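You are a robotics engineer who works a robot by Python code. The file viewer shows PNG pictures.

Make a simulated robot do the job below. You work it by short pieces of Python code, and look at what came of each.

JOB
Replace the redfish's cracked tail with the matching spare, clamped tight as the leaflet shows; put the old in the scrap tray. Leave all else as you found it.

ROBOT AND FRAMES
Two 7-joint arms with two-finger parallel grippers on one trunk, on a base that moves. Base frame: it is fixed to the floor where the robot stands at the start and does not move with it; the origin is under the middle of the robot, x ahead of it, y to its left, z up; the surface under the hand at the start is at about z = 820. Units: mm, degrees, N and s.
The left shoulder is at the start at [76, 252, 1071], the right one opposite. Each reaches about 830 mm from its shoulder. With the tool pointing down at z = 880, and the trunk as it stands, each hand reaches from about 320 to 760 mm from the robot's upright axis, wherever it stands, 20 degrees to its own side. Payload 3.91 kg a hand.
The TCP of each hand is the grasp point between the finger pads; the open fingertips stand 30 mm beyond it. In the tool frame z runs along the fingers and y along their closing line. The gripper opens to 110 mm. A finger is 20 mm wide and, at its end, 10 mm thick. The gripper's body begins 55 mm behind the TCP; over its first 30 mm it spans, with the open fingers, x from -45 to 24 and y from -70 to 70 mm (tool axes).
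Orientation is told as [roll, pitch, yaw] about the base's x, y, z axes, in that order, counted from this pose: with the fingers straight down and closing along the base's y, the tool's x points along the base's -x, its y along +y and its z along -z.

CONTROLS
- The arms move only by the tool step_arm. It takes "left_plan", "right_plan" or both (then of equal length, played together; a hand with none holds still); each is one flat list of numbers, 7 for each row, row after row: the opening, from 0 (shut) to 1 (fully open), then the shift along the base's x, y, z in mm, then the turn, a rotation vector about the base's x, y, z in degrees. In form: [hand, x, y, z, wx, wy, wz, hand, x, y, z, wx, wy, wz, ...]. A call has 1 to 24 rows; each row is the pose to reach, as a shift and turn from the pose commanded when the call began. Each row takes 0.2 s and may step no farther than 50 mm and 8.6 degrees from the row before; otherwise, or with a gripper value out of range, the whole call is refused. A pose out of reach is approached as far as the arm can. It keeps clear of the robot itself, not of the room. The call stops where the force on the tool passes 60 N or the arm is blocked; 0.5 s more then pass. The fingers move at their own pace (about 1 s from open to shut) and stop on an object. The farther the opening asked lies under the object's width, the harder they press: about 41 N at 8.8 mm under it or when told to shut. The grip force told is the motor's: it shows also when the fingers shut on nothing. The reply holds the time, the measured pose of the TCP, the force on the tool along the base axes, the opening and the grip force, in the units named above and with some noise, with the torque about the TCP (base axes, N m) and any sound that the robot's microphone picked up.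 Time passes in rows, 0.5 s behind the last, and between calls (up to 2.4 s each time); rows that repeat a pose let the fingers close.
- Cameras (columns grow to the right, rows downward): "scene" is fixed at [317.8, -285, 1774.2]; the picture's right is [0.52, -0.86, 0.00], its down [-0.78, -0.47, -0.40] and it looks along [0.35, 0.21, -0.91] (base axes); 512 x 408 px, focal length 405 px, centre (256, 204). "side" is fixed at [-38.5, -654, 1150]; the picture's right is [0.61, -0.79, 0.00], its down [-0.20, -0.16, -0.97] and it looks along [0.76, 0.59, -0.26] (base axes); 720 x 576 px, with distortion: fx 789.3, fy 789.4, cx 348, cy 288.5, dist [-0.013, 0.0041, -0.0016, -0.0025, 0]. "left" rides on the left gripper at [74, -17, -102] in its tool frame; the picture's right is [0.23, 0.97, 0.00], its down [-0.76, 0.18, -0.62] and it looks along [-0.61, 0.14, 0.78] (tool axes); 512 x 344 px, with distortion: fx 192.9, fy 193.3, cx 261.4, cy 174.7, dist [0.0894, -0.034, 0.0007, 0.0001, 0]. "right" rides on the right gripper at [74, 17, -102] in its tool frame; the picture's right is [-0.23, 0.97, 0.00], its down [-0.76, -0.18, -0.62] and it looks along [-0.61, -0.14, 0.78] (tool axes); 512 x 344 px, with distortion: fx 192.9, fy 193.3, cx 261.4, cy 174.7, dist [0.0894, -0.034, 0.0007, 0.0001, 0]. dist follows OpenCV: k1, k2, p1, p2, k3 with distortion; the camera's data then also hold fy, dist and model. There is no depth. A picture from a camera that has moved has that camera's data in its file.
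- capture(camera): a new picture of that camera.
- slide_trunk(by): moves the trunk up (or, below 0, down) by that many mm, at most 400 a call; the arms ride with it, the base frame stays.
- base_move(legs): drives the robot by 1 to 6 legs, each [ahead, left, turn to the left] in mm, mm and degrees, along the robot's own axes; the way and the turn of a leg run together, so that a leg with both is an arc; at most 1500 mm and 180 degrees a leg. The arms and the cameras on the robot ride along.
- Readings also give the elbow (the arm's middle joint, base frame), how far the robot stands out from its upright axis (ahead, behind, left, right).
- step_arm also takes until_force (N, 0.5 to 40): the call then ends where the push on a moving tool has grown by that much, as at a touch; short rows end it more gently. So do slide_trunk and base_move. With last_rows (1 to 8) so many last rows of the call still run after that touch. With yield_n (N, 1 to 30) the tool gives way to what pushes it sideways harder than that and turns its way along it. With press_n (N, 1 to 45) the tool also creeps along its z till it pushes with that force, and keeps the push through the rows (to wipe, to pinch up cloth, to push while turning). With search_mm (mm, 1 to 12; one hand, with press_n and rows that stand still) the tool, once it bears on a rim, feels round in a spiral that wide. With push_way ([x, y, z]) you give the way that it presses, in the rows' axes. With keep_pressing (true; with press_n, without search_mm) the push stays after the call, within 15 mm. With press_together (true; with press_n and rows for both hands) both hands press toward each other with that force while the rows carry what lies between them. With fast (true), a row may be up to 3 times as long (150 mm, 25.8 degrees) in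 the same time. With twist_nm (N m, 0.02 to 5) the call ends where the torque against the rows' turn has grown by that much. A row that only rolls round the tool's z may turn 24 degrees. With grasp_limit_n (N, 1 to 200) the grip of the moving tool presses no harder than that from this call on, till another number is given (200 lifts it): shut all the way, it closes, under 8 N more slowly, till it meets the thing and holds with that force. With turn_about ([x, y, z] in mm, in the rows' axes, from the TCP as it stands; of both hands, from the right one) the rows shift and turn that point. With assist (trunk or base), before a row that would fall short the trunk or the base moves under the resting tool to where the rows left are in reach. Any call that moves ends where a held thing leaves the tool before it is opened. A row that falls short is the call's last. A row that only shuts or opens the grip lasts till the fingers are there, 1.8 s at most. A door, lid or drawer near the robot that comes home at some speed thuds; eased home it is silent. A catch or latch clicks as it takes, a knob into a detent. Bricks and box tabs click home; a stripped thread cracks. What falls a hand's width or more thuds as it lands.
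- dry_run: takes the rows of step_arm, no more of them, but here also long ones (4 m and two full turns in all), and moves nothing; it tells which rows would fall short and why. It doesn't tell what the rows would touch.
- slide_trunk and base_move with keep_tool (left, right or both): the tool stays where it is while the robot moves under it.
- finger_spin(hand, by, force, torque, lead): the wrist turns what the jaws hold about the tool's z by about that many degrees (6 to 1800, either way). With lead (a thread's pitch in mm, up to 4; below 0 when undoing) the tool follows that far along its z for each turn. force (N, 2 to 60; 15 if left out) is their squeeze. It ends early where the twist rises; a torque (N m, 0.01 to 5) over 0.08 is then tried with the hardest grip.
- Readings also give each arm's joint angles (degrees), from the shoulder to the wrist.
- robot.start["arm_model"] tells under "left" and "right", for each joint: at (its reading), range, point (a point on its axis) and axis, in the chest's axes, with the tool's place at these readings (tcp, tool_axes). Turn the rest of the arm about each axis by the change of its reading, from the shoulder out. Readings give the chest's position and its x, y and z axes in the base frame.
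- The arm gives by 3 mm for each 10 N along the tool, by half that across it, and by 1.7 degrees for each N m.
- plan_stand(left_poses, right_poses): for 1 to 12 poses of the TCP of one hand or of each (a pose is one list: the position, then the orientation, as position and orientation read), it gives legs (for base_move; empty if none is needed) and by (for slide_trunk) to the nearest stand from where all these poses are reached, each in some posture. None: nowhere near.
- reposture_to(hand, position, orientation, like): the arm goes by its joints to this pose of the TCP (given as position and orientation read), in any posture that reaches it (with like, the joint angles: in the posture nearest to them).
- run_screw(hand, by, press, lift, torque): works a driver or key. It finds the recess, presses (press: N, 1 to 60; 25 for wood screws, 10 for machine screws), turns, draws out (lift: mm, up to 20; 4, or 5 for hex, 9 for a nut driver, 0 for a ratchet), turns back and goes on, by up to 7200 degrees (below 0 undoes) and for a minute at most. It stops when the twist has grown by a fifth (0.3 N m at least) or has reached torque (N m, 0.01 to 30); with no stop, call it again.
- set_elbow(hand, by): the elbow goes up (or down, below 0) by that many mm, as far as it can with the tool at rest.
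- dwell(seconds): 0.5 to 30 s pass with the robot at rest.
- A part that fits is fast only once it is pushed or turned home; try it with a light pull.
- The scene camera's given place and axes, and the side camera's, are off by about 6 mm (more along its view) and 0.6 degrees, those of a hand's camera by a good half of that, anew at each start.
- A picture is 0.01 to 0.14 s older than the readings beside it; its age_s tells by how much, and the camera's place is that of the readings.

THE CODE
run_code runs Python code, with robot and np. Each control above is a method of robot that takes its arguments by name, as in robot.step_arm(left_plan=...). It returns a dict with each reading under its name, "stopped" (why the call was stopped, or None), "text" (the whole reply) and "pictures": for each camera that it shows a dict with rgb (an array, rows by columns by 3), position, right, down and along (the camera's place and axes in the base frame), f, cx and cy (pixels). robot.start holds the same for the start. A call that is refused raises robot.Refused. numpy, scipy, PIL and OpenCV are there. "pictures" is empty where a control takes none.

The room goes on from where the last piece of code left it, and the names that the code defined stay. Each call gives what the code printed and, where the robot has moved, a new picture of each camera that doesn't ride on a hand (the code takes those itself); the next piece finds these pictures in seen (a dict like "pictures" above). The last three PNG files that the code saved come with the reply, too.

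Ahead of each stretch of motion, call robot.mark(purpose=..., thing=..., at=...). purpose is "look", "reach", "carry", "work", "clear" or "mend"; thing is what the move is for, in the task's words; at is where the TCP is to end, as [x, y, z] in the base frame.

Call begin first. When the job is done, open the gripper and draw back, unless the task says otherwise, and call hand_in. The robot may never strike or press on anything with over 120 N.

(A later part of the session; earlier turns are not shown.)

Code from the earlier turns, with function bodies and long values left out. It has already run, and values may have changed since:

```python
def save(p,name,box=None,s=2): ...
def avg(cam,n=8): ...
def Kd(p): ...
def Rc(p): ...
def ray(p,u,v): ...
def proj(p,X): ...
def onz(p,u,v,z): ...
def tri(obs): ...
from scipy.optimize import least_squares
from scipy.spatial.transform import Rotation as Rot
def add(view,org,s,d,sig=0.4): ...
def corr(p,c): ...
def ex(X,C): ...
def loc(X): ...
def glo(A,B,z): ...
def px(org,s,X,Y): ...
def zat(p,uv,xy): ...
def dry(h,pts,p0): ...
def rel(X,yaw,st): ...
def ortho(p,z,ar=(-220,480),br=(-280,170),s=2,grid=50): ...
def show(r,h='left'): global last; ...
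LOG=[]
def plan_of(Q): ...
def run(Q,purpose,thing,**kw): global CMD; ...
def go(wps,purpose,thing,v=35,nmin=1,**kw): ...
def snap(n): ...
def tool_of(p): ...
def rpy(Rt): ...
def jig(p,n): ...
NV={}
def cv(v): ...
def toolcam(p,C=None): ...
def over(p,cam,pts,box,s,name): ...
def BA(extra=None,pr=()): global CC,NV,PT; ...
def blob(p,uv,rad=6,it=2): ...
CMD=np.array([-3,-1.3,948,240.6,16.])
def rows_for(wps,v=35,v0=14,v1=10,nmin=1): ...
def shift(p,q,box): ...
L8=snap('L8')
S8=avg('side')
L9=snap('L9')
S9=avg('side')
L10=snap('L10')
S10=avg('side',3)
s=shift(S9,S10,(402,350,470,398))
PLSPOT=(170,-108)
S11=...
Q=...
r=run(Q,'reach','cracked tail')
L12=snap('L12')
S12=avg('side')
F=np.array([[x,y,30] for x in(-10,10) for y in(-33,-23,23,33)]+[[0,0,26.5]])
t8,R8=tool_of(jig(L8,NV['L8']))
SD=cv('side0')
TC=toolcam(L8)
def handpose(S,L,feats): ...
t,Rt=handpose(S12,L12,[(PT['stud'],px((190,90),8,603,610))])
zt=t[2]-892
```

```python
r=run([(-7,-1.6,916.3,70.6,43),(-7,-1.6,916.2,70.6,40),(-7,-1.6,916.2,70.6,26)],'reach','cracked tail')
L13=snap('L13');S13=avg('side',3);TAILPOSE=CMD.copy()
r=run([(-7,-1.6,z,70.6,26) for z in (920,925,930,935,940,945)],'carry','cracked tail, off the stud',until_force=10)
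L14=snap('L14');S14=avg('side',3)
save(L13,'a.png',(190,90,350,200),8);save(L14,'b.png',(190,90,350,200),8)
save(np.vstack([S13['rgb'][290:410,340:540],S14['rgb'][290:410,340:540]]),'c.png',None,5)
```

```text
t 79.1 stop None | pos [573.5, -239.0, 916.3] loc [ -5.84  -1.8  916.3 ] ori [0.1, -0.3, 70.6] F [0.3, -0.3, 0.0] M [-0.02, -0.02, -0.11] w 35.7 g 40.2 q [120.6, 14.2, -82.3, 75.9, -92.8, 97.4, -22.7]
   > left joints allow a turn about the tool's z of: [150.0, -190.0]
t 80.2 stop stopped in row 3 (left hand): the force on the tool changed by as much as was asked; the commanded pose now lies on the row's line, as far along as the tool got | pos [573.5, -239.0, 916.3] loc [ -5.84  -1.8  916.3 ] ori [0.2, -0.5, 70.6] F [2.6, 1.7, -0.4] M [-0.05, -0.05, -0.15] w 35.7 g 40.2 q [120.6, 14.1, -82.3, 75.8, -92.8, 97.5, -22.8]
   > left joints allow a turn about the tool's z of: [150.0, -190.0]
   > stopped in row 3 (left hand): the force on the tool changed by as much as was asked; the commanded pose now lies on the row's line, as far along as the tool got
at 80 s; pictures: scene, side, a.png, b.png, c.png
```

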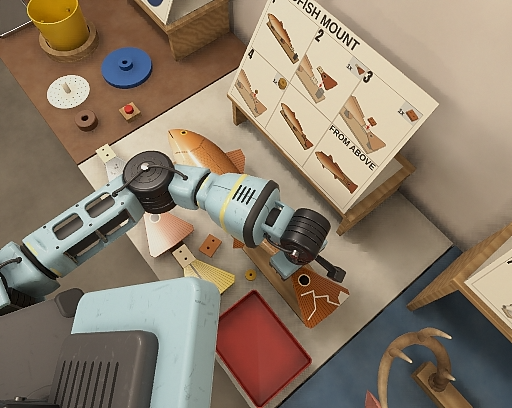

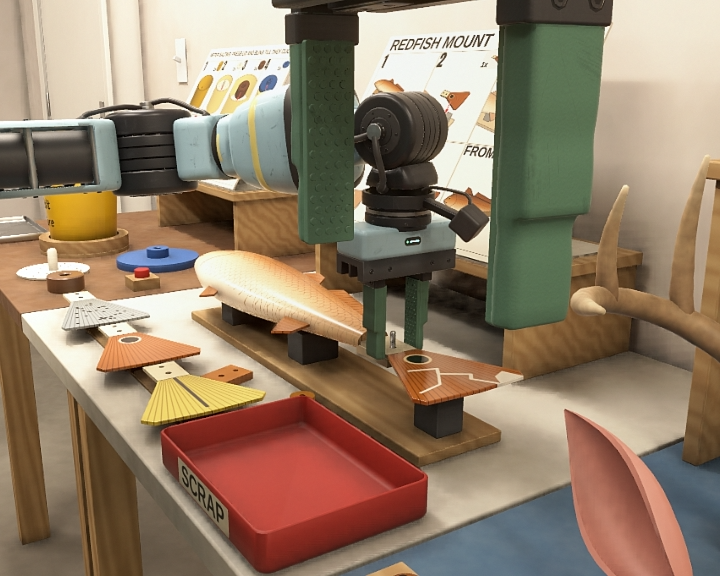

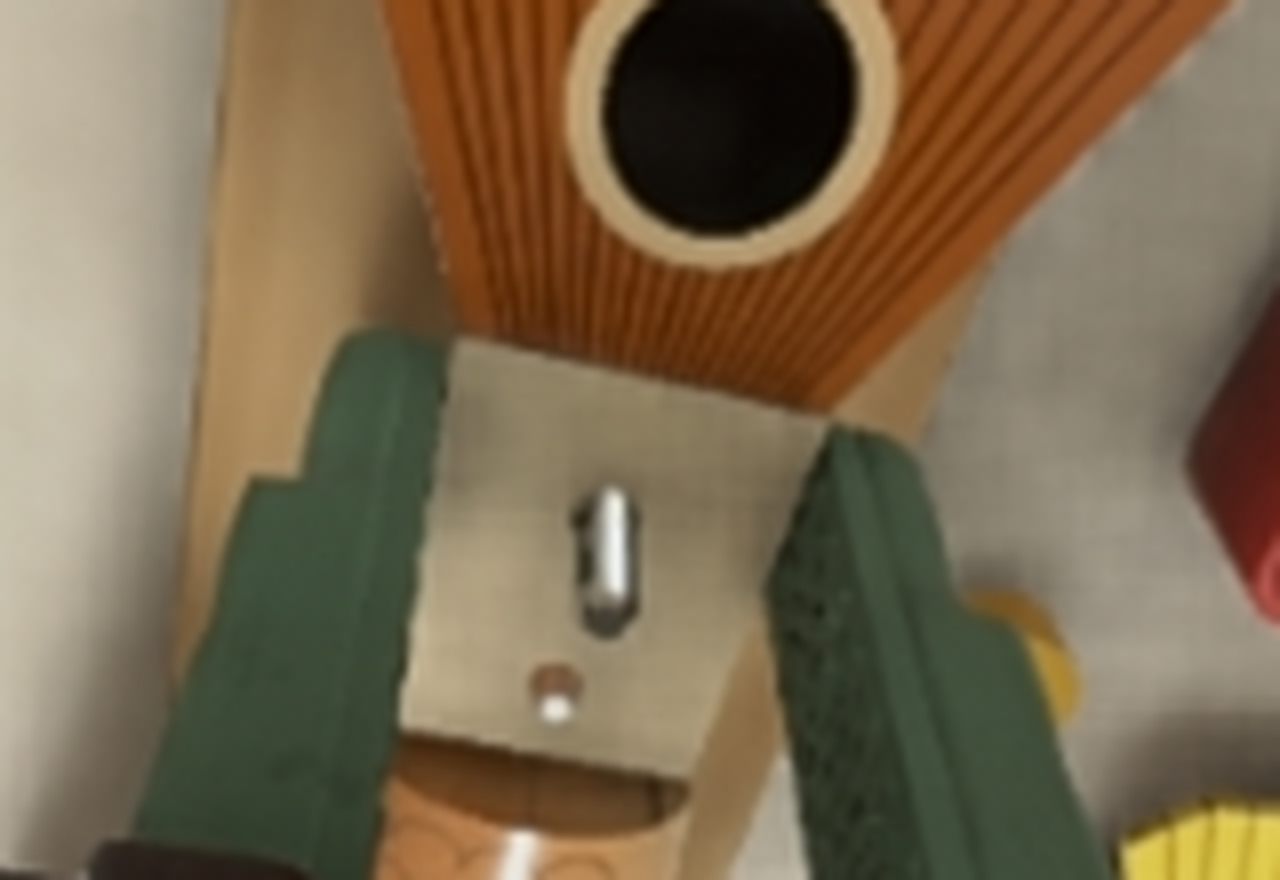

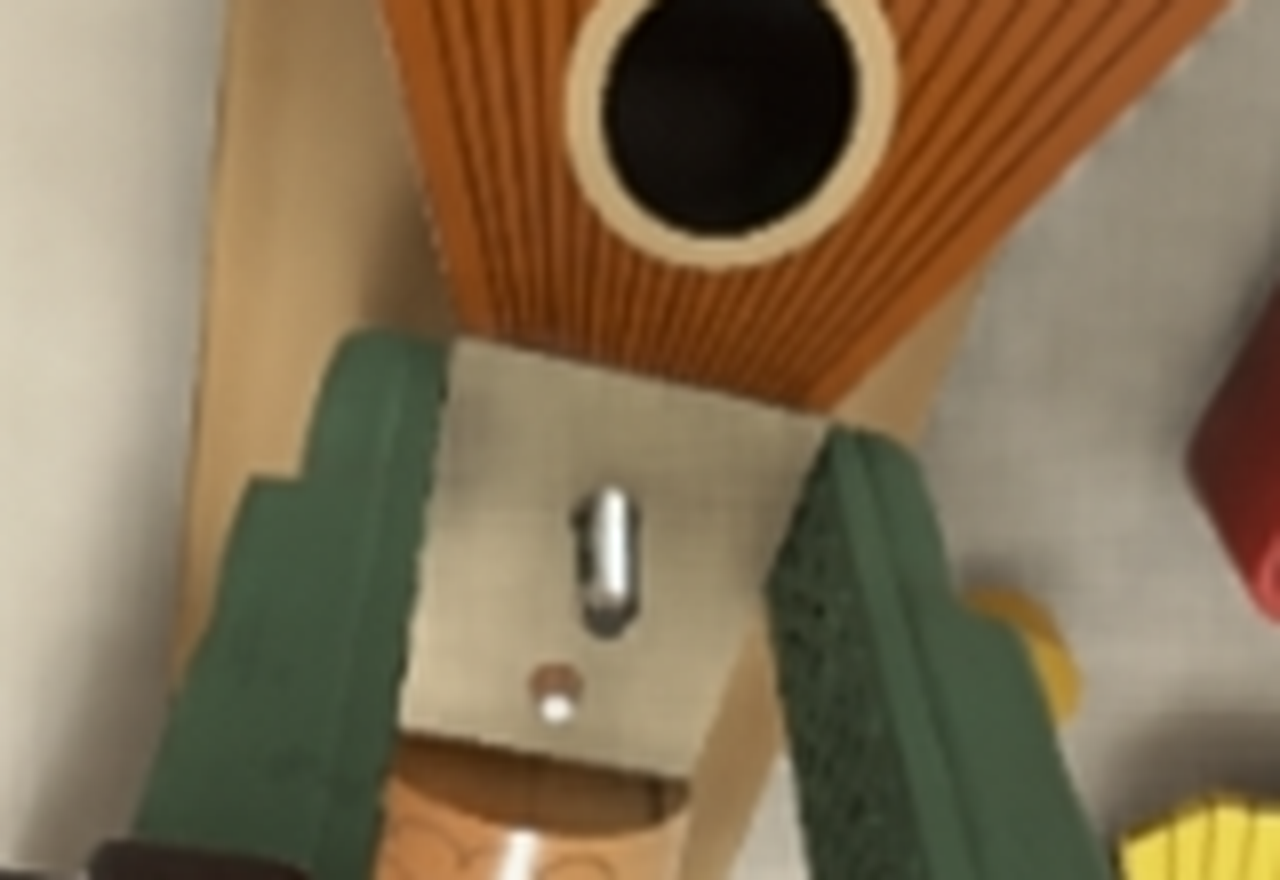

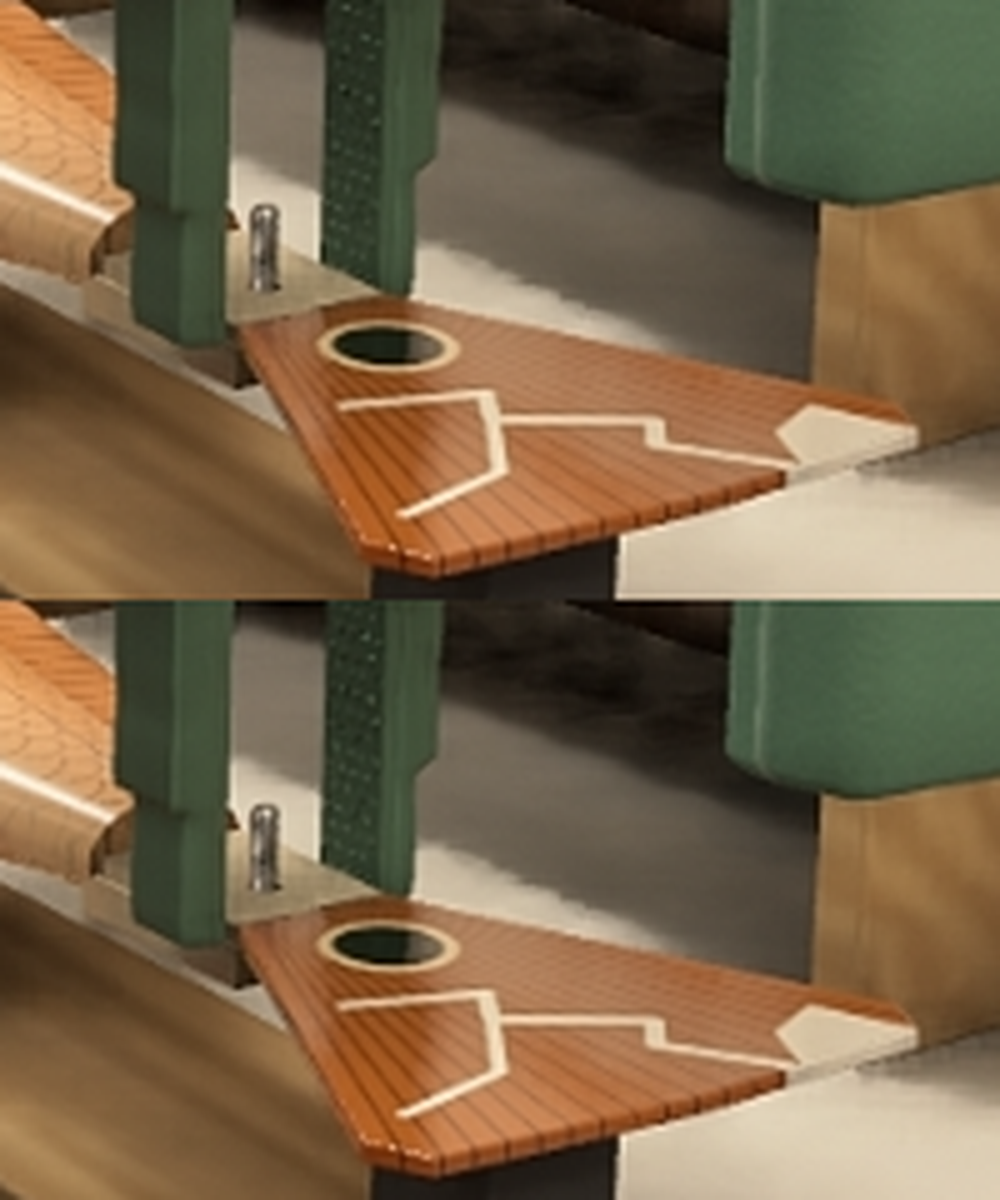

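```python
S14=avg('side',8)
t,Rt=handpose(S14,L14,[(PT['stud'],px((190,90),8,605,619))])
print(loc(tool_of(L13)[0]),loc(tool_of(L14)[0]))
def enh(p,box):
    c=p['rgb'][box[1]:box[3],box[0]:box[2]].astype(float);return np.clip((c-20)*1.7,0,255).astype(np.uint8)
bx=(352,335,412,372)
save(np.vstack([enh(S14,bx),enh(S11,bx)]),'a.png',None,16)
for c,p,o,s in LOG: print(c,(loc(np.array(p))-c[:3]),o)
```

```text
side [6.41 9.69] 0.937 cost 3.15 hand [ -7.51  -0.31 918.28] [-0.11 -0.45 70.67] tips [ -7.27  -0.25 888.29]
[ -6.63  -1.58 918.44] [ -6.66  -1.51 918.45]
[  0.    0.  968.  -19.4  42. ] [ 0.58 -1.94 -2.4 ] [0.0, 0.2, -19.8]
[ -3.5  -0.6 938.5 -19.4  36. ] [-0.04  0.22  0.6 ] [0.3, 0.2, -19.2]
[ -3.4  -1.7 936.5 -19.4  30. ] [ 0.77  0.58 -1.4 ] [0.3, 0.2, -19.2]
[ 50.  -78.  859.5 160.6  16. ] [ 0.76  0.29 -1.5 ] [0.0, -0.4, 160.8]
[ 50.  -78.  856.  160.6  16. ] [-0.    1.73  1.2 ] [0.0, -0.4, 160.8]
[ 50.  -78.  856.  160.6  36. ] [-0.12  0.18 -0.5 ] [0.0, -0.4, 160.8]
[  4.   -0.5 924.   70.6  48. ] [ 0.65 -0.43  0.4 ] [-0.1, -0.3, 70.6]
[  4.   -1.4 922.3  70.6  26. ] [-0.82 -0.07  1.6 ] [-0.1, -0.4, 70.6]
[  4.   -1.4 950.   70.6  26. ] [-0.16 -0.62  0.6 ] [0.0, -0.4, 70.6]
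[ 170.  -108.   852.5    0.    26. ] [0.18 0.01 0.7 ] [0.1, -0.1, 0.5]
[ 170.  -108.   851.8    0.    46. ] [0.89 0.82 0.8 ] [0.1, -0.2, 0.0]
[ -7.   -1.4 917.8  70.6  46. ] [1.5  0.86 1.2 ] [0.1, -0.3, 70.7]
[ -7.   -1.6 916.2  70.6  26. ] [ 1.16 -0.2   0.1 ] [0.1, -0.3, 70.6]
[ -7.   -1.6 945.   70.6  26. ] [  1.16  -0.2  -28.7 ] [0.2, -0.5, 70.6]
at 80 s; pictures: a.png
```

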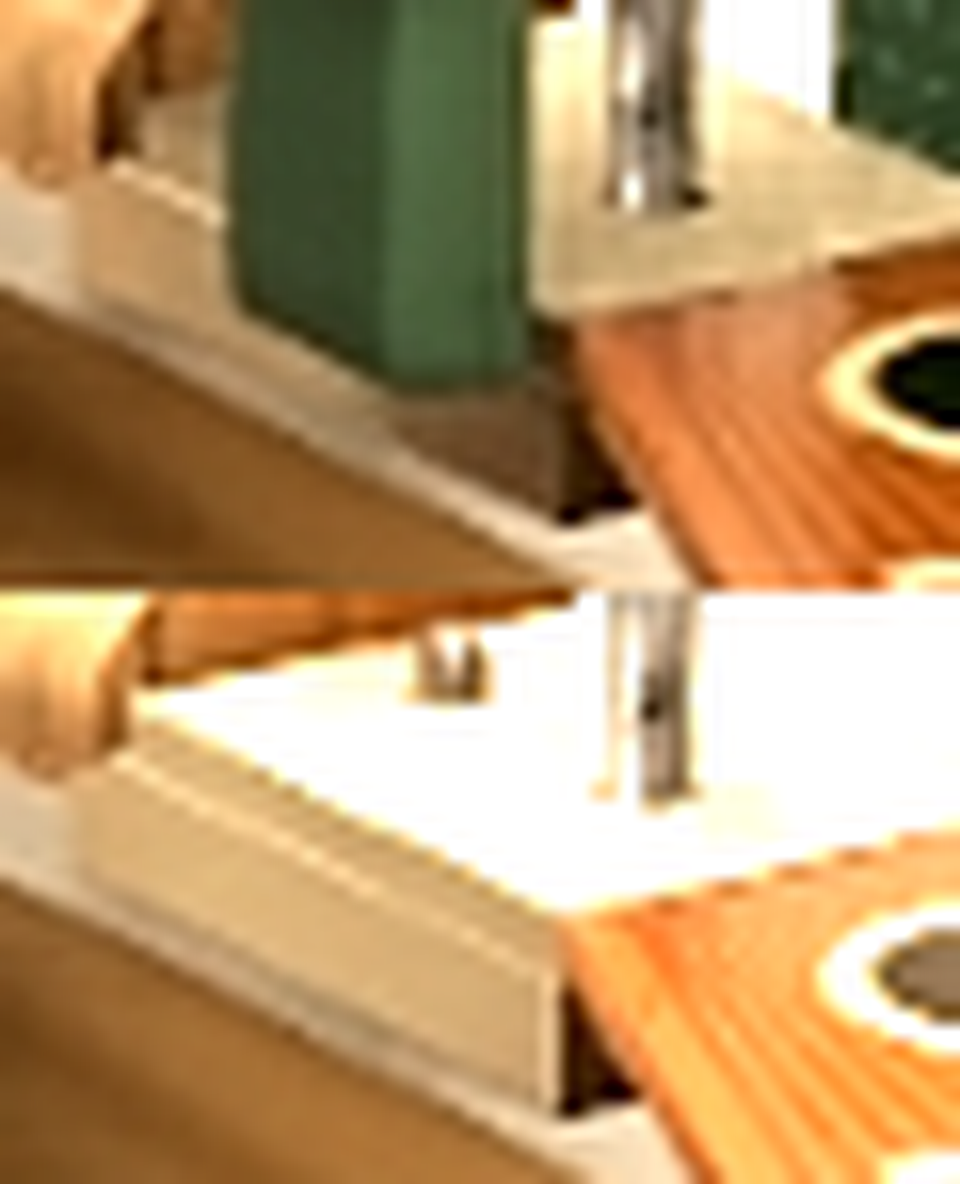

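```python
CMD=np.array([-7,-1.6,917,70.6,26.])
r=run([(-7,-1.6,917,70.6,40),(-7,-1.6,918,70.6,40)],'mend','cracked tail, grip clear of the seat')
L15=snap('L15');S15=avg('side',4)
print(shift(S14,S15,(340,232,455,282)),shift(L14,L15,(255,145,278,185)))
save(np.vstack([enh(S15,bx),enh(S11,bx)]),'a.png',None,16)
```

```text
t 81.0 stop None | pos [573.6, -240.6, 917.6] loc [ -7.31  -1.17 917.6 ] ori [-0.1, -0.1, 70.8] F [-0.4, 0.1, 0.2] M [0.03, -0.01, 0.01] w 39.8 g 0.0 q [120.7, 14.2, -82.2, 76.1, -92.9, 97.3, -22.3]
   > left joints allow a turn about the tool's z of: [150.0, -190.0]
(array([-0.05, -1.06]), 0.984) (array([-0.44,  0.02]), 0.971)
at 81 s; pictures: scene, side, a.png
```

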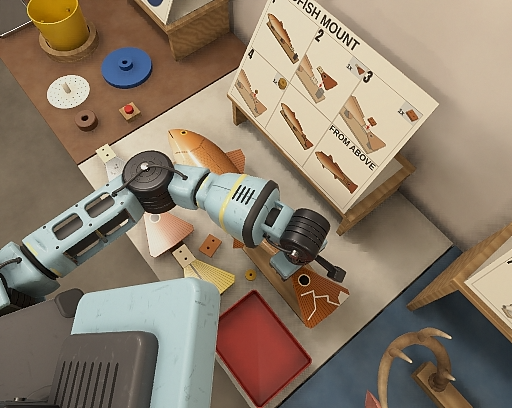

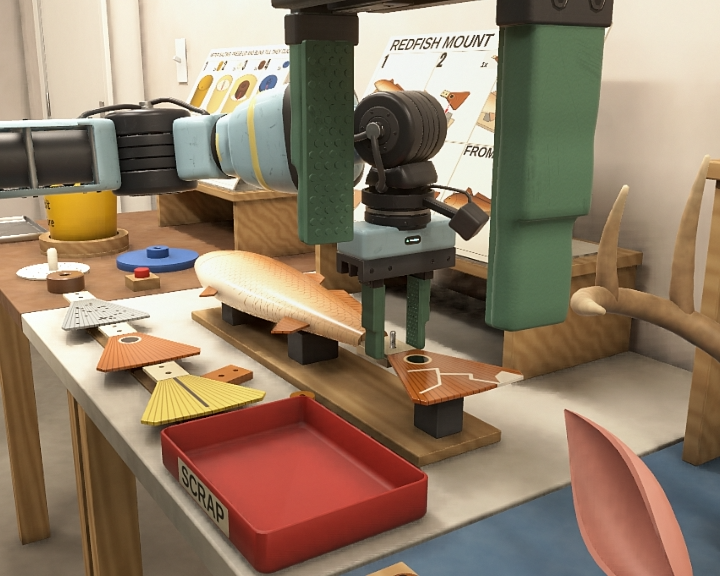

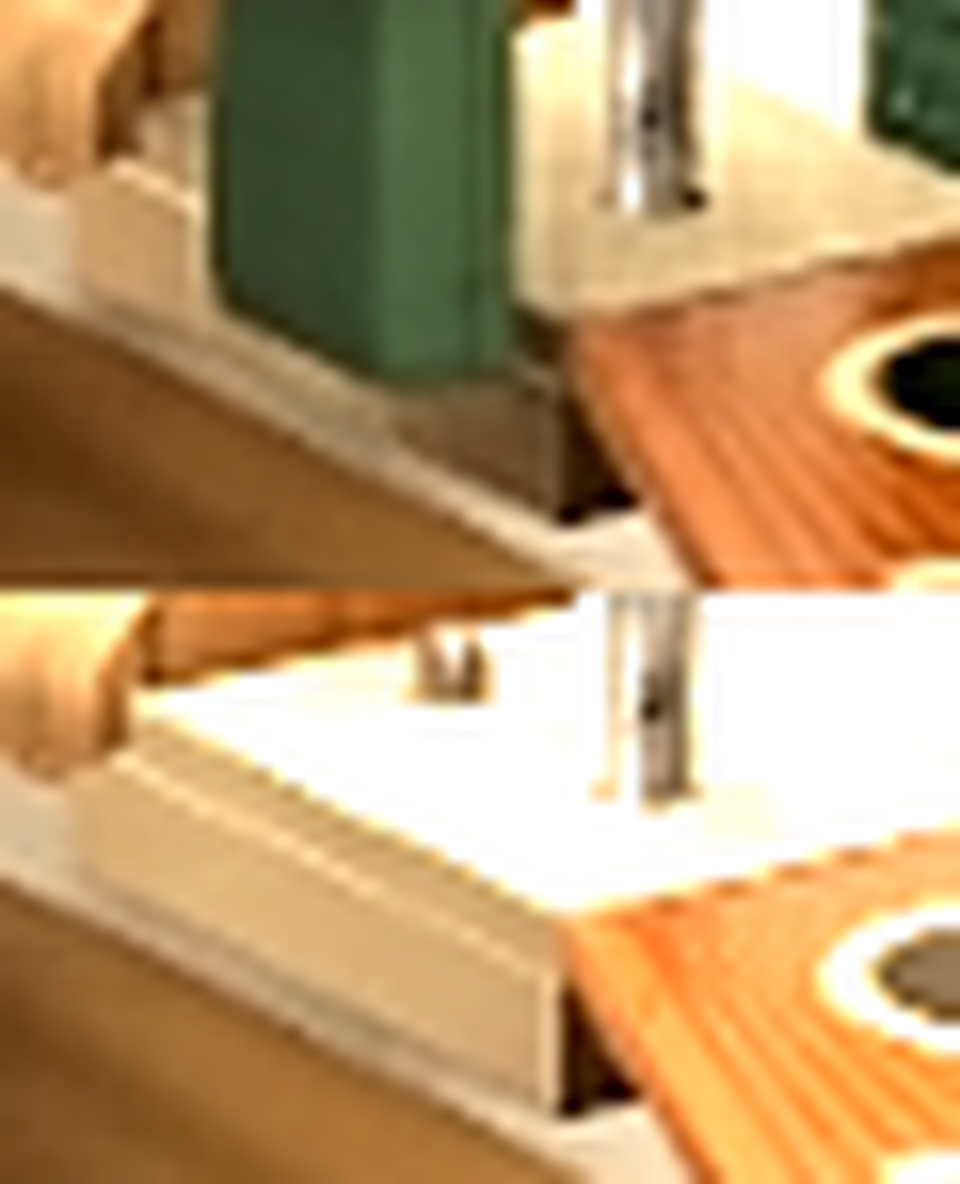

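```python
r=run([(-7,-1.6,918.2,70.6,26)],'mend','cracked tail, grip clear of the seat')
L16=snap('L16');S16=avg('side',3);TAILPOSE=CMD.copy()
r=run([(-7,-1.6,z,70.6,26) for z in (921,925,930,935,940,945)],'carry','cracked tail, off the stud',until_force=12)
L17=snap('L17');S17=avg('side',3)
save(L16,'a.png',(190,90,350,200),8);save(L17,'b.png',(190,90,350,200),8)
save(np.vstack([S16['rgb'][290:410,340:540],S17['rgb'][290:410,340:540]]),'c.png',None,5)
```

```text
t 81.5 stop None | pos [573.6, -240.5, 917.5] loc [ -7.22  -1.2  917.5 ] ori [-0.1, -0.1, 70.8] F [0.5, -0.1, 0.4] M [0.02, 0.04, -0.01] w 35.6 g 39.2 q [120.7, 14.2, -82.2, 76.1, -92.9, 97.3, -22.3]
   > left joints allow a turn about the tool's z of: [150.0, -190.0]
t 83.1 stop None | pos [572.9, -241.3, 944.4] loc [ -8.2  -1.6 944.4] ori [-0.1, -0.2, 70.8] F [-0.5, -0.3, -0.9] M [0.02, 0.03, 0.0] w 35.6 g 39.5 q [122.9, 13.8, -81.0, 75.4, -91.4, 99.5, -22.4]
   > left joints allow a turn about the tool's z of: [150.0, -190.0]
at 83 s; pictures: scene, side, a.png, b.png, c.png
```

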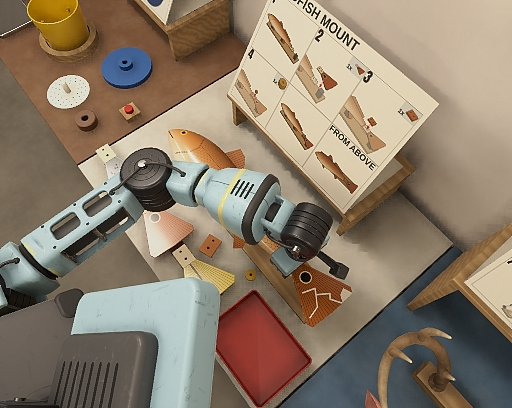

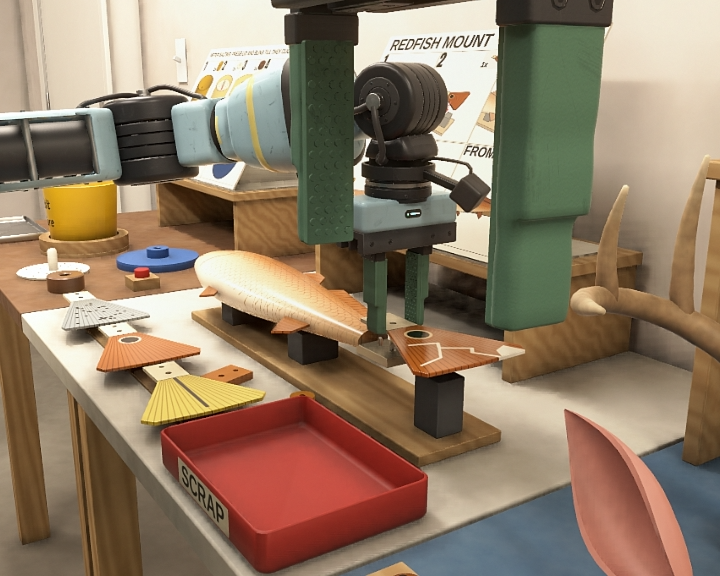

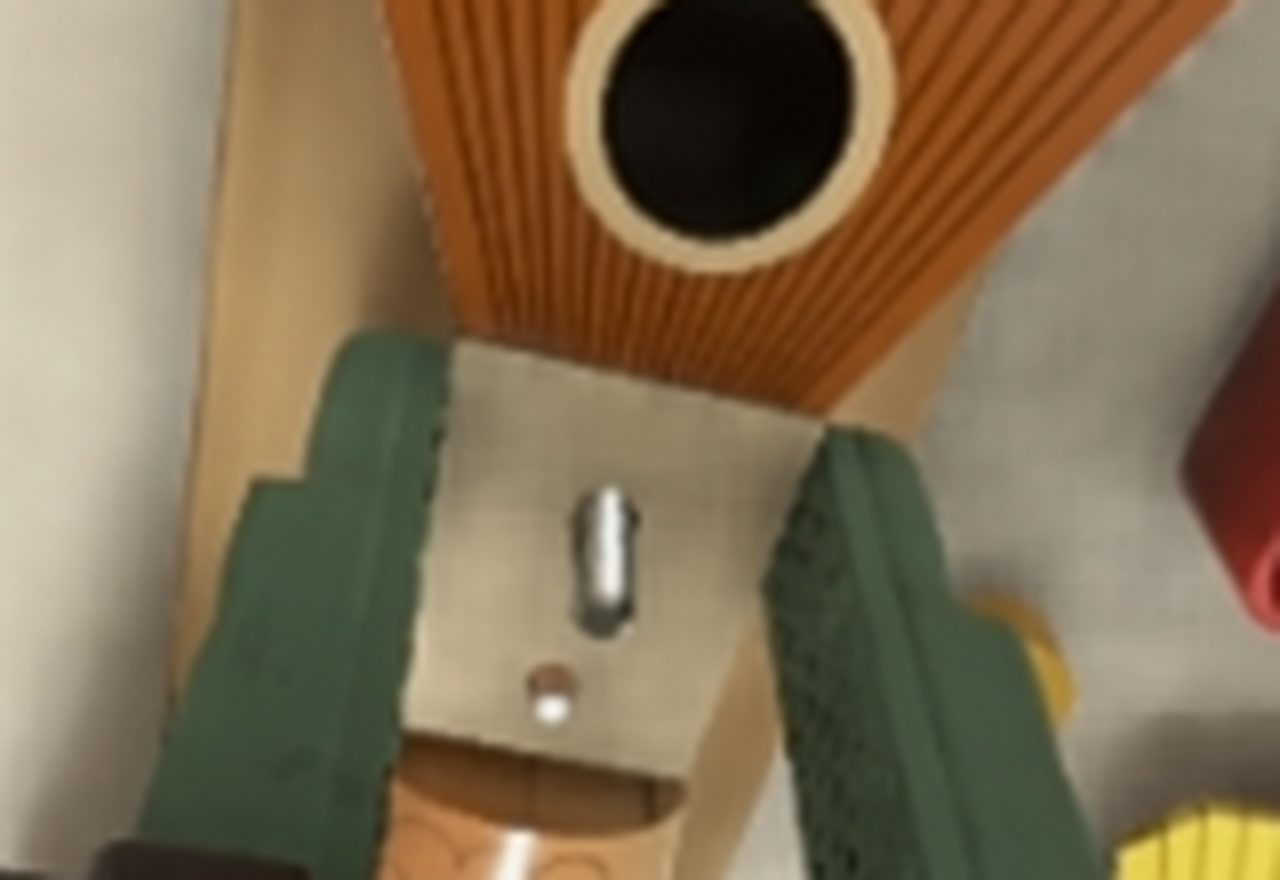

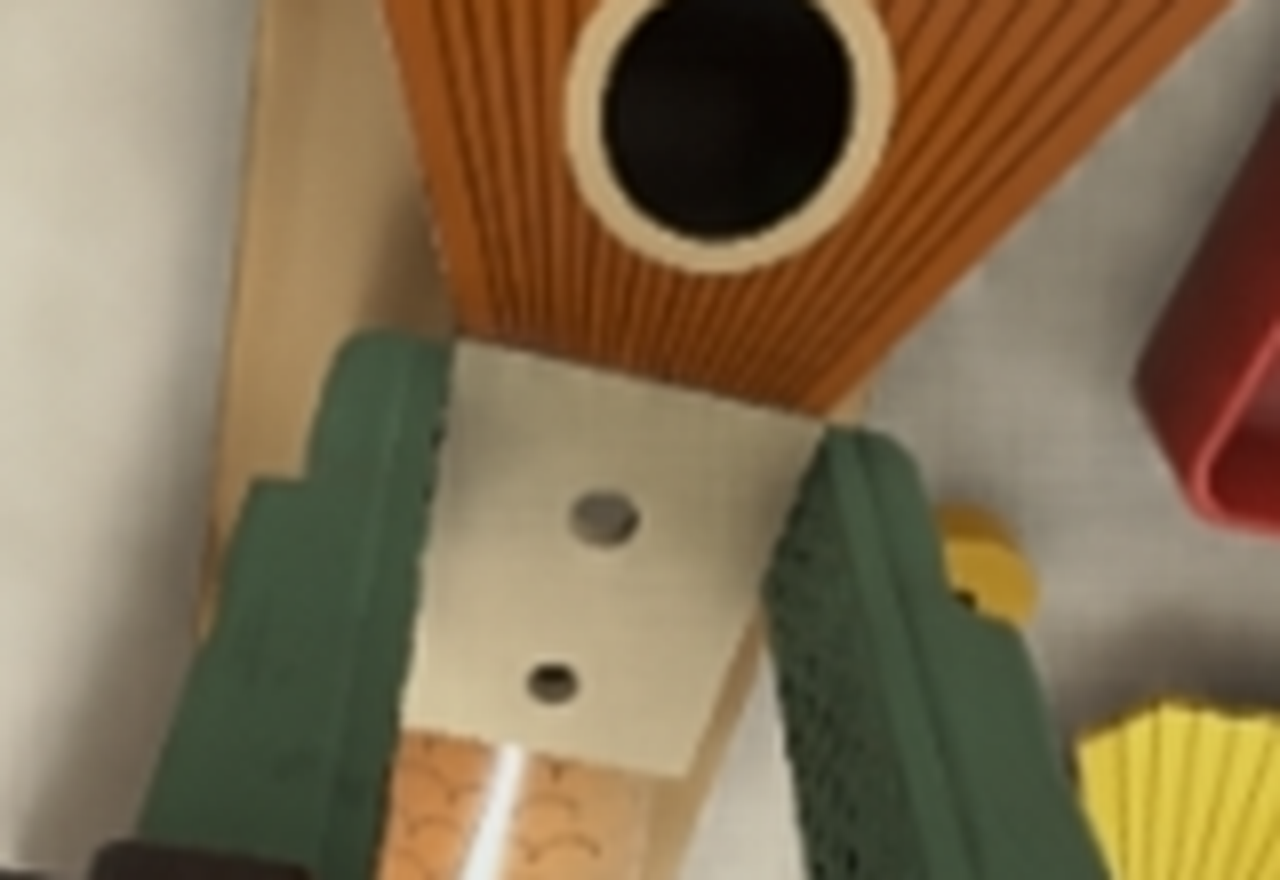

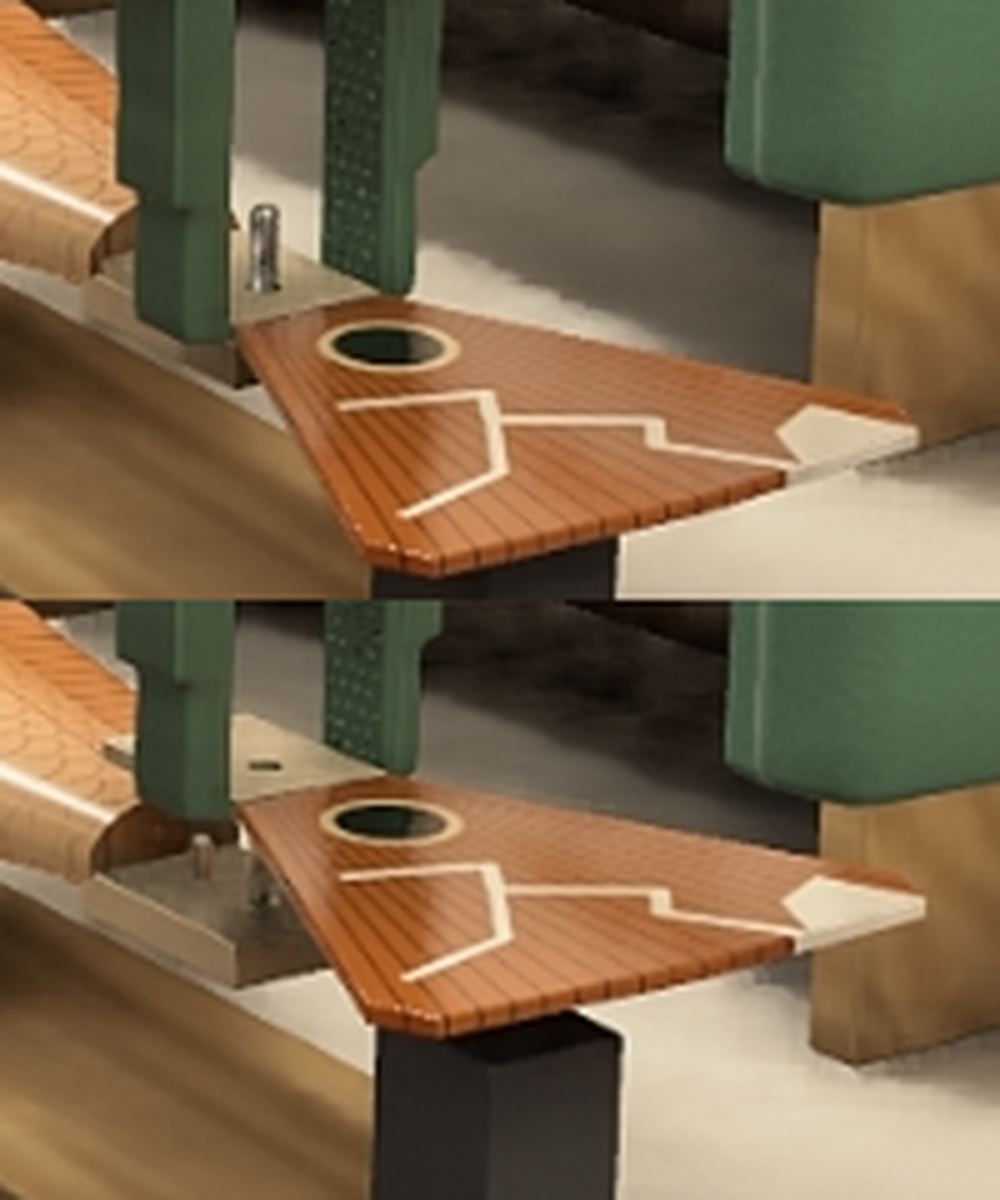

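```python
SC=cv('scene0');SD=cv('side0')
for n,u,w in [('far right',(856,857),(970,358)),('far left',(572,499),(558,89)),('near left',(315,708),(77,210))]:
    X,e=tri([(SC,*px((140,190),5,*u)),(SD,*px((140,370),3.4,*w))]);print(n,loc(X),e)
sc=dict(SC);sc['rgb']=avg('scene')['rgb']
save(ortho(sc,856,(-220,240),(-280,-20),3,20),'a.png',s=1)
save(ortho(cv('R0'),856,(-220,240),(-280,-20),3,20),'b.png',s=1)
TR=(-42,-165)
Q=rows_for([(-12,-30,950,70.6,26),(-38,-150,935,70.6,26),(*TR,895,70.6,26),(*TR,857,70.6,26)],v=40,v1=6);print(len(Q),robot.dry_run(left_plan=plan_of(Q))['text']);print(Q)
```

```text
far right [-179.19  -96.07  857.4 ] [0.1, 0.1]
far left [ 13.21 -93.43 854.4 ] [0.2, 0.2]
near left [  12.99 -236.16  853.2 ] [0.8, 0.8]
9 every row is in reach
[[ -10.02  -19.2   948.97   70.6    26.  ]
 [ -16.08  -50.73  949.62   70.6    26.  ]
 [ -23.96  -88.33  947.23   70.6    26.  ]
 [ -32.21 -125.57  942.21   70.6    26.  ]
 [ -39.9  -157.26  925.47   70.6    26.  ]
 [ -42.   -165.    895.57   70.6    26.  ]
 [ -42.   -165.    876.28   70.6    26.  ]
 [ -42.   -165.    864.37   70.6    26.  ]
 [ -42.   -165.    857.     70.6    26.  ]]
at 83 s; pictures: scene, side, a.png, b.png
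```

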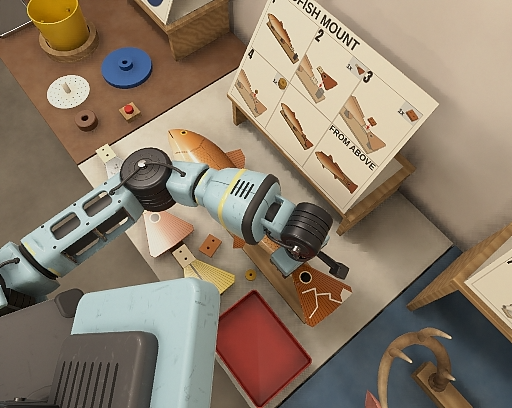

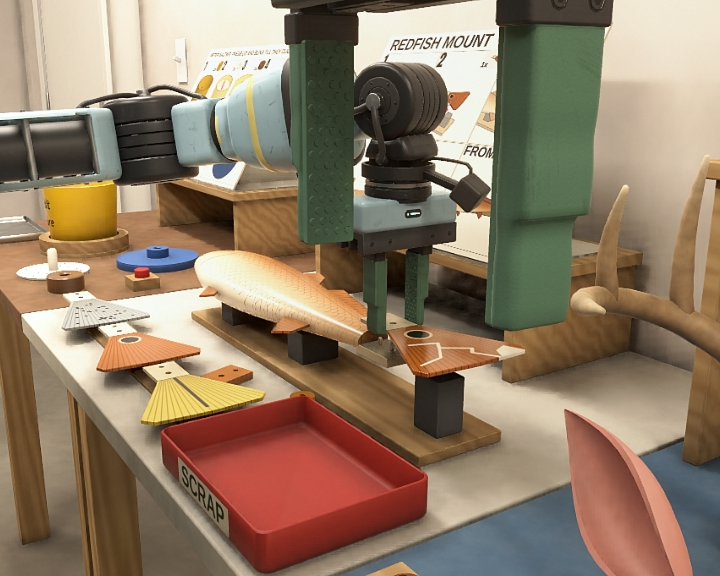

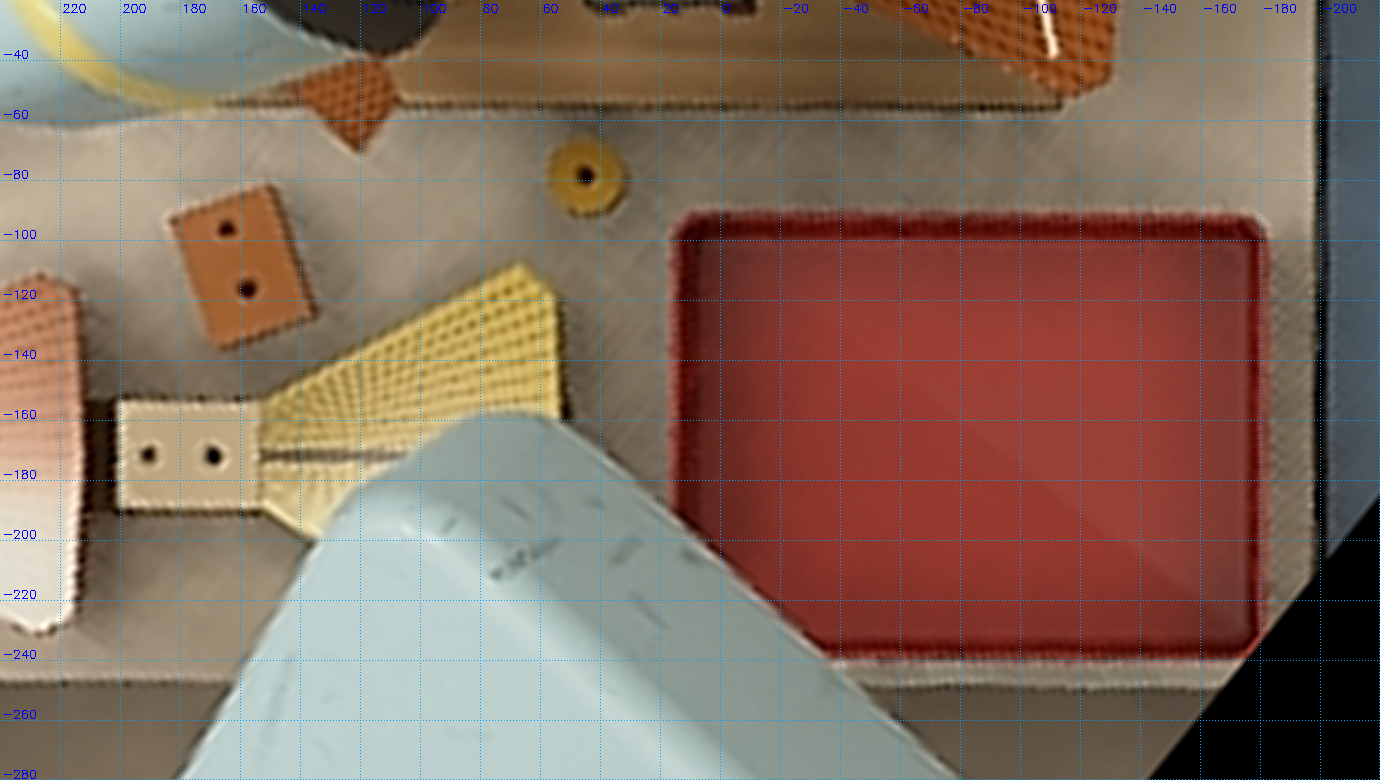

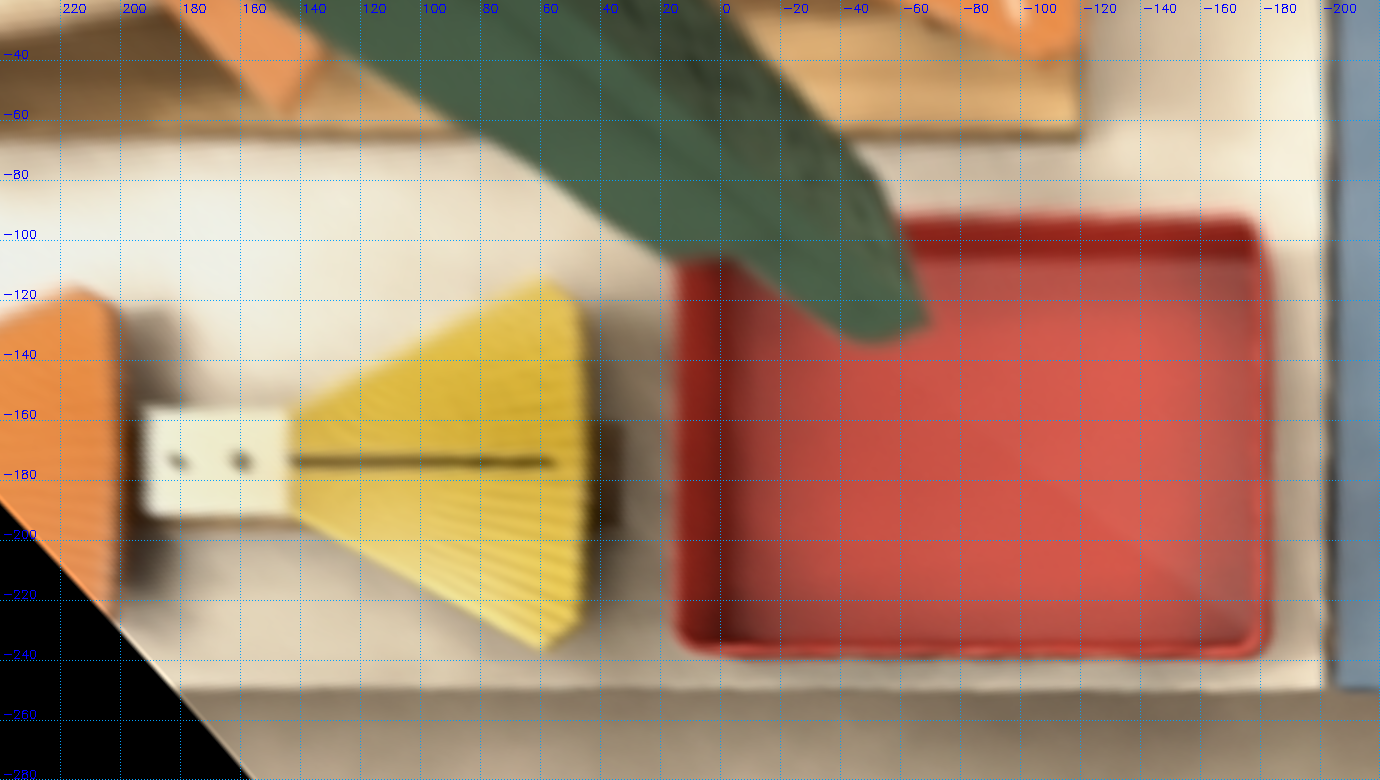

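```python
TR=(-40,-165)
Q=rows_for([(-12,-30,950,70.6,26),(-37,-152,937,70.6,26),(*TR,900,70.6,26),(*TR,855,70.6,26)],v=38,v1=6)
r=run(Q,'carry','cracked tail, to the scrap tray')
L18=snap('L18');S18=avg('side',3);print(loc(tool_of(L18)[0]))
save(L18,'a.png',None,2);save(S18,'b.png',(170,380,440,560),4)
```

```text
t 85.3 stop None | pos [409.6, -218.1, 855.9] loc [ -40.56 -163.33  855.9 ] ori [-0.1, -0.2, 70.8] F [-0.8, 0.5, -0.9] M [0.02, -0.04, -0.02] w 35.6 g 39.0 q [113.4, 14.9, -86.2, 107.9, -97.1, 94.3, 8.6]
   > left joints allow a turn about the tool's z of: [180.0, -170.0]
[ -41.21 -163.72  857.49]
at 85 s; pictures: scene, side, a.png, b.png
```

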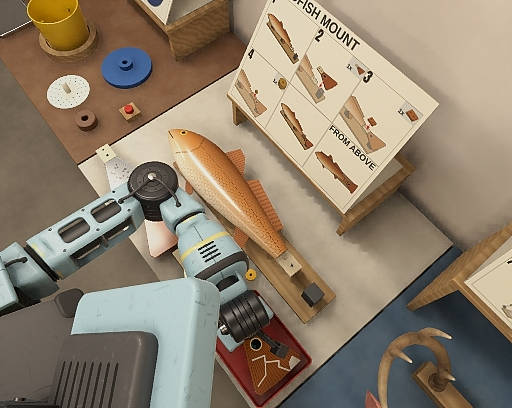

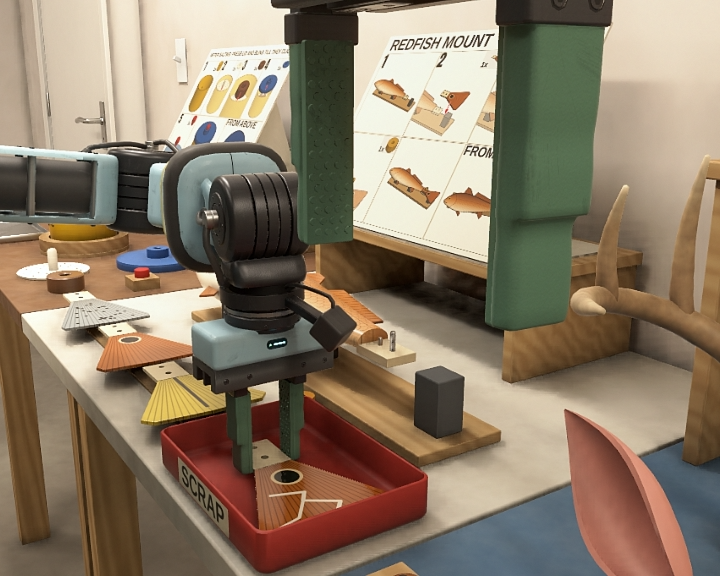

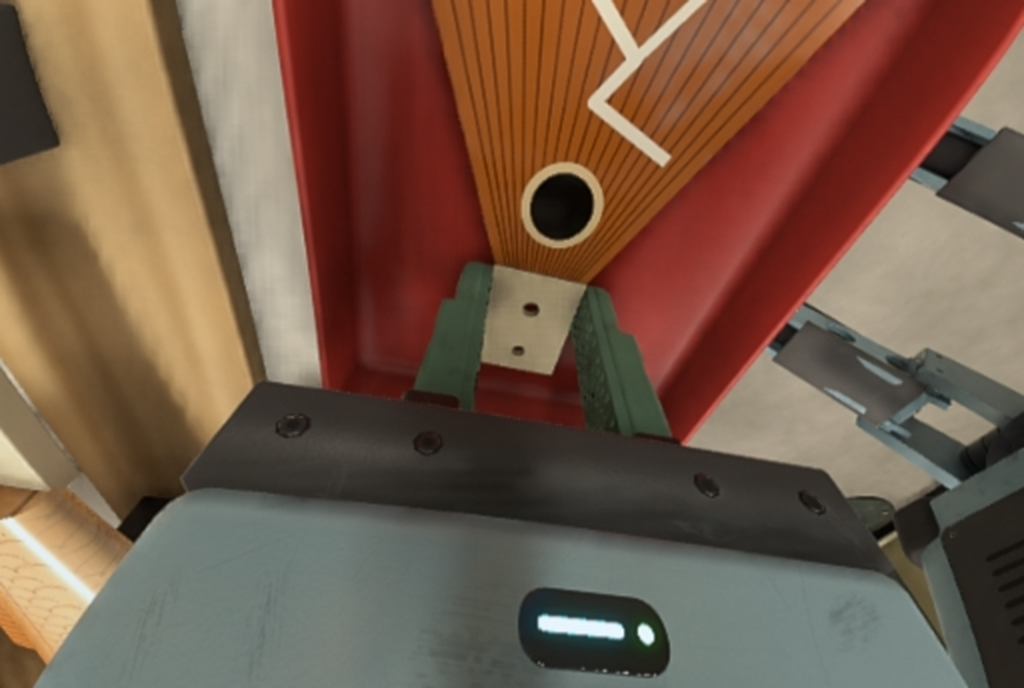

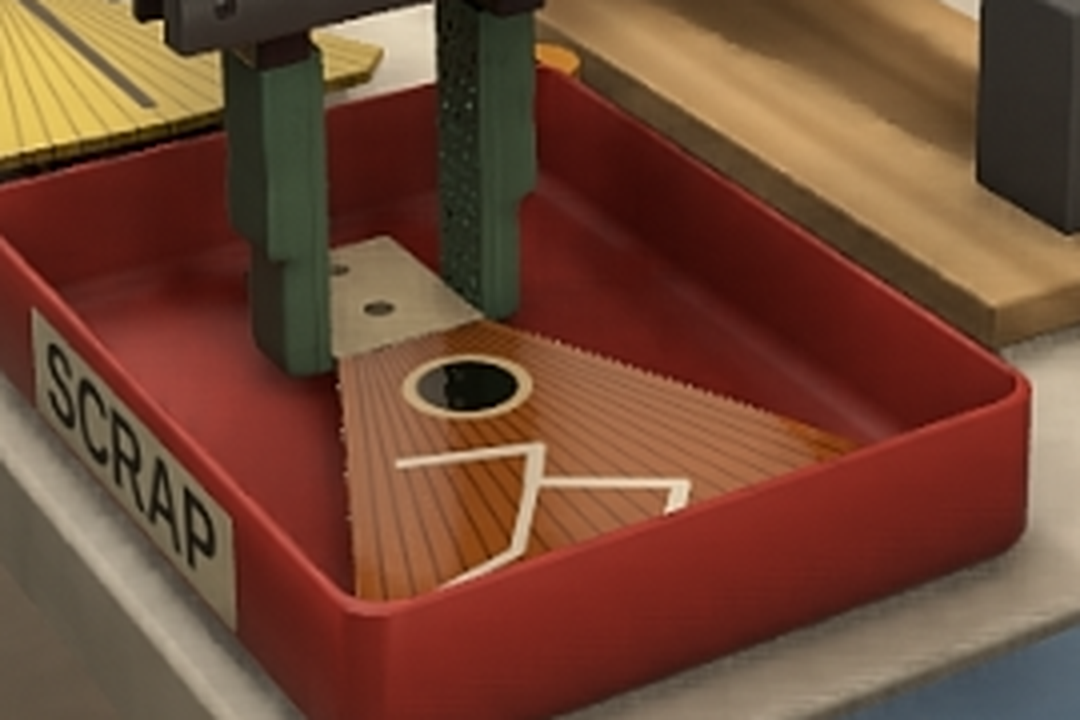

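```python
add('L11',(150,60),5,dict(y1=(952,121),y2=(1084,228),yD=(733,187),yC=(1017,390)),0.35)
BA(ex,['stud','y1','y2','n1','n2','nspot','brd1'])
n1=loc(PT['n1']);GA,GB=n1[0]-4,n1[1]-.3
r=run([(*TR,853,70.6,26),(*TR,853,70.6,48)],'clear','cracked tail')
Q=rows_for([(-38,-165,895,70.6,48),(10,-166,918,70.6,48),(GA-35,GB,912,70.6,48),(GA,GB,888,70.6,48),(GA,GB,874,70.6,48)],v=46,v0=18,v1=7)
d=robot.dry_run(left_plan=plan_of(Q))['text'];print(len(Q),d)
if d.startswith('every'):
    r=run(Q,'reach','matching spare tail')
    L19=snap('L19');S19=avg('side',4);t,Rt=tool_of(L19);print(loc(t),rpy(Rt),r['left_elbow'])
    save(L19,'a.png',(190,90,350,200),8);save(S19,'b.png',(75,285,175,365),10)
```

```text
cost 52.52428191547004 [-2.88 -1.61 -4.19  0.05  0.29  0.09] [ 3.09 -0.36 -9.74  0.15  0.11  0.12] w [0.43 1.13 2.53]
L0 [-0.07 -0.93  0.24 -0.    0.   -0.06]
R0 [ 0.27  0.28  0.37  0.03 -0.03  0.11]
L1 [-0.32  0.29  0.03 -0.05  0.06  0.06]
L2 [-0.12  0.35 -0.31 -0.   -0.    0.07]
L3 [-0.59  0.21 -0.34 -0.    0.03 -0.04]
L4 [-0.31  0.58  0.5   0.17  0.05 -0.  ]
L5 [ 0.32 -0.54 -0.26 -0.07 -0.06  0.  ]
L8 [ 0.09 -0.03  0.11  0.02  0.01 -0.02]
L11 [ 0.98 -0.67  0.06  0.01 -0.01 -0.05]
stud [ -3.35  -0.64 908.37] [('L8', 0.0), ('side0', 0.0)]
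y1 [ 174.41 -172.03  841.67] [('side0', 0.3), ('L0', 0.3), ('scene0', 0.2), ('R0', 0.3), ('L1', 0.1), ('L4', 0.1), ('L11', 0.1)]
y2 [ 196.34 -172.03  841.66] [('side0', 0.2), ('L0', 0.1), ('scene0', 0.1), ('R0', 0.1), ('L1', 0.2), ('L4', 0.7), ('L11', 0.1)]
n1 [ 349.01 -171.81  841.65] [('side0', 0.3), ('L0', 0.3), ('scene0', 0.1)]
n2 [ 371.2  -171.29  841.61] [('side0', 0.1), ('L0', 0.1)]
nspot [ 307.19 -172.05  841.89] [('side0', 0.0), ('L0', 0.0)]
brd1 [-111.97  -50.    831.33] [('side0', 0.1), ('L0', 0.2), ('R0', 0.5), ('L1', 0.4)]
t 86.0 stop None | pos [407.8, -218.5, 853.3] loc [ -41.54 -164.9   853.3 ] ori [-0.1, -0.1, 70.8] F [1.0, 0.8, 2.3] M [0.07, 0.15, -0.02] w 48.3 g 0.2 q [113.2, 15.0, -86.3, 108.0, -97.3, 94.1, 8.6]
   > left joints allow a turn about the tool's z of: [180.0, -170.0]
13 every row is in reach
t 89.0 stop None | pos [527.1, 146.8, 875.1] loc [ 342.65 -173.71  875.1 ] ori [-0.2, -0.1, 70.8] F [0.2, -0.3, 0.3] M [0.0, 0.01, 0.0] w 48.3 g 0.0 q [106.5, 85.0, -75.9, 130.6, -91.9, 90.2, -38.5]
   > left joints allow a turn about the tool's z of: [130.0, -210.0]
[ 343.86 -172.55  875.33] [-0.15 -0.29 70.74] [394.8, 425.7, 1064.6]
at 89 s; pictures: scene, side, a.png, b.png
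```

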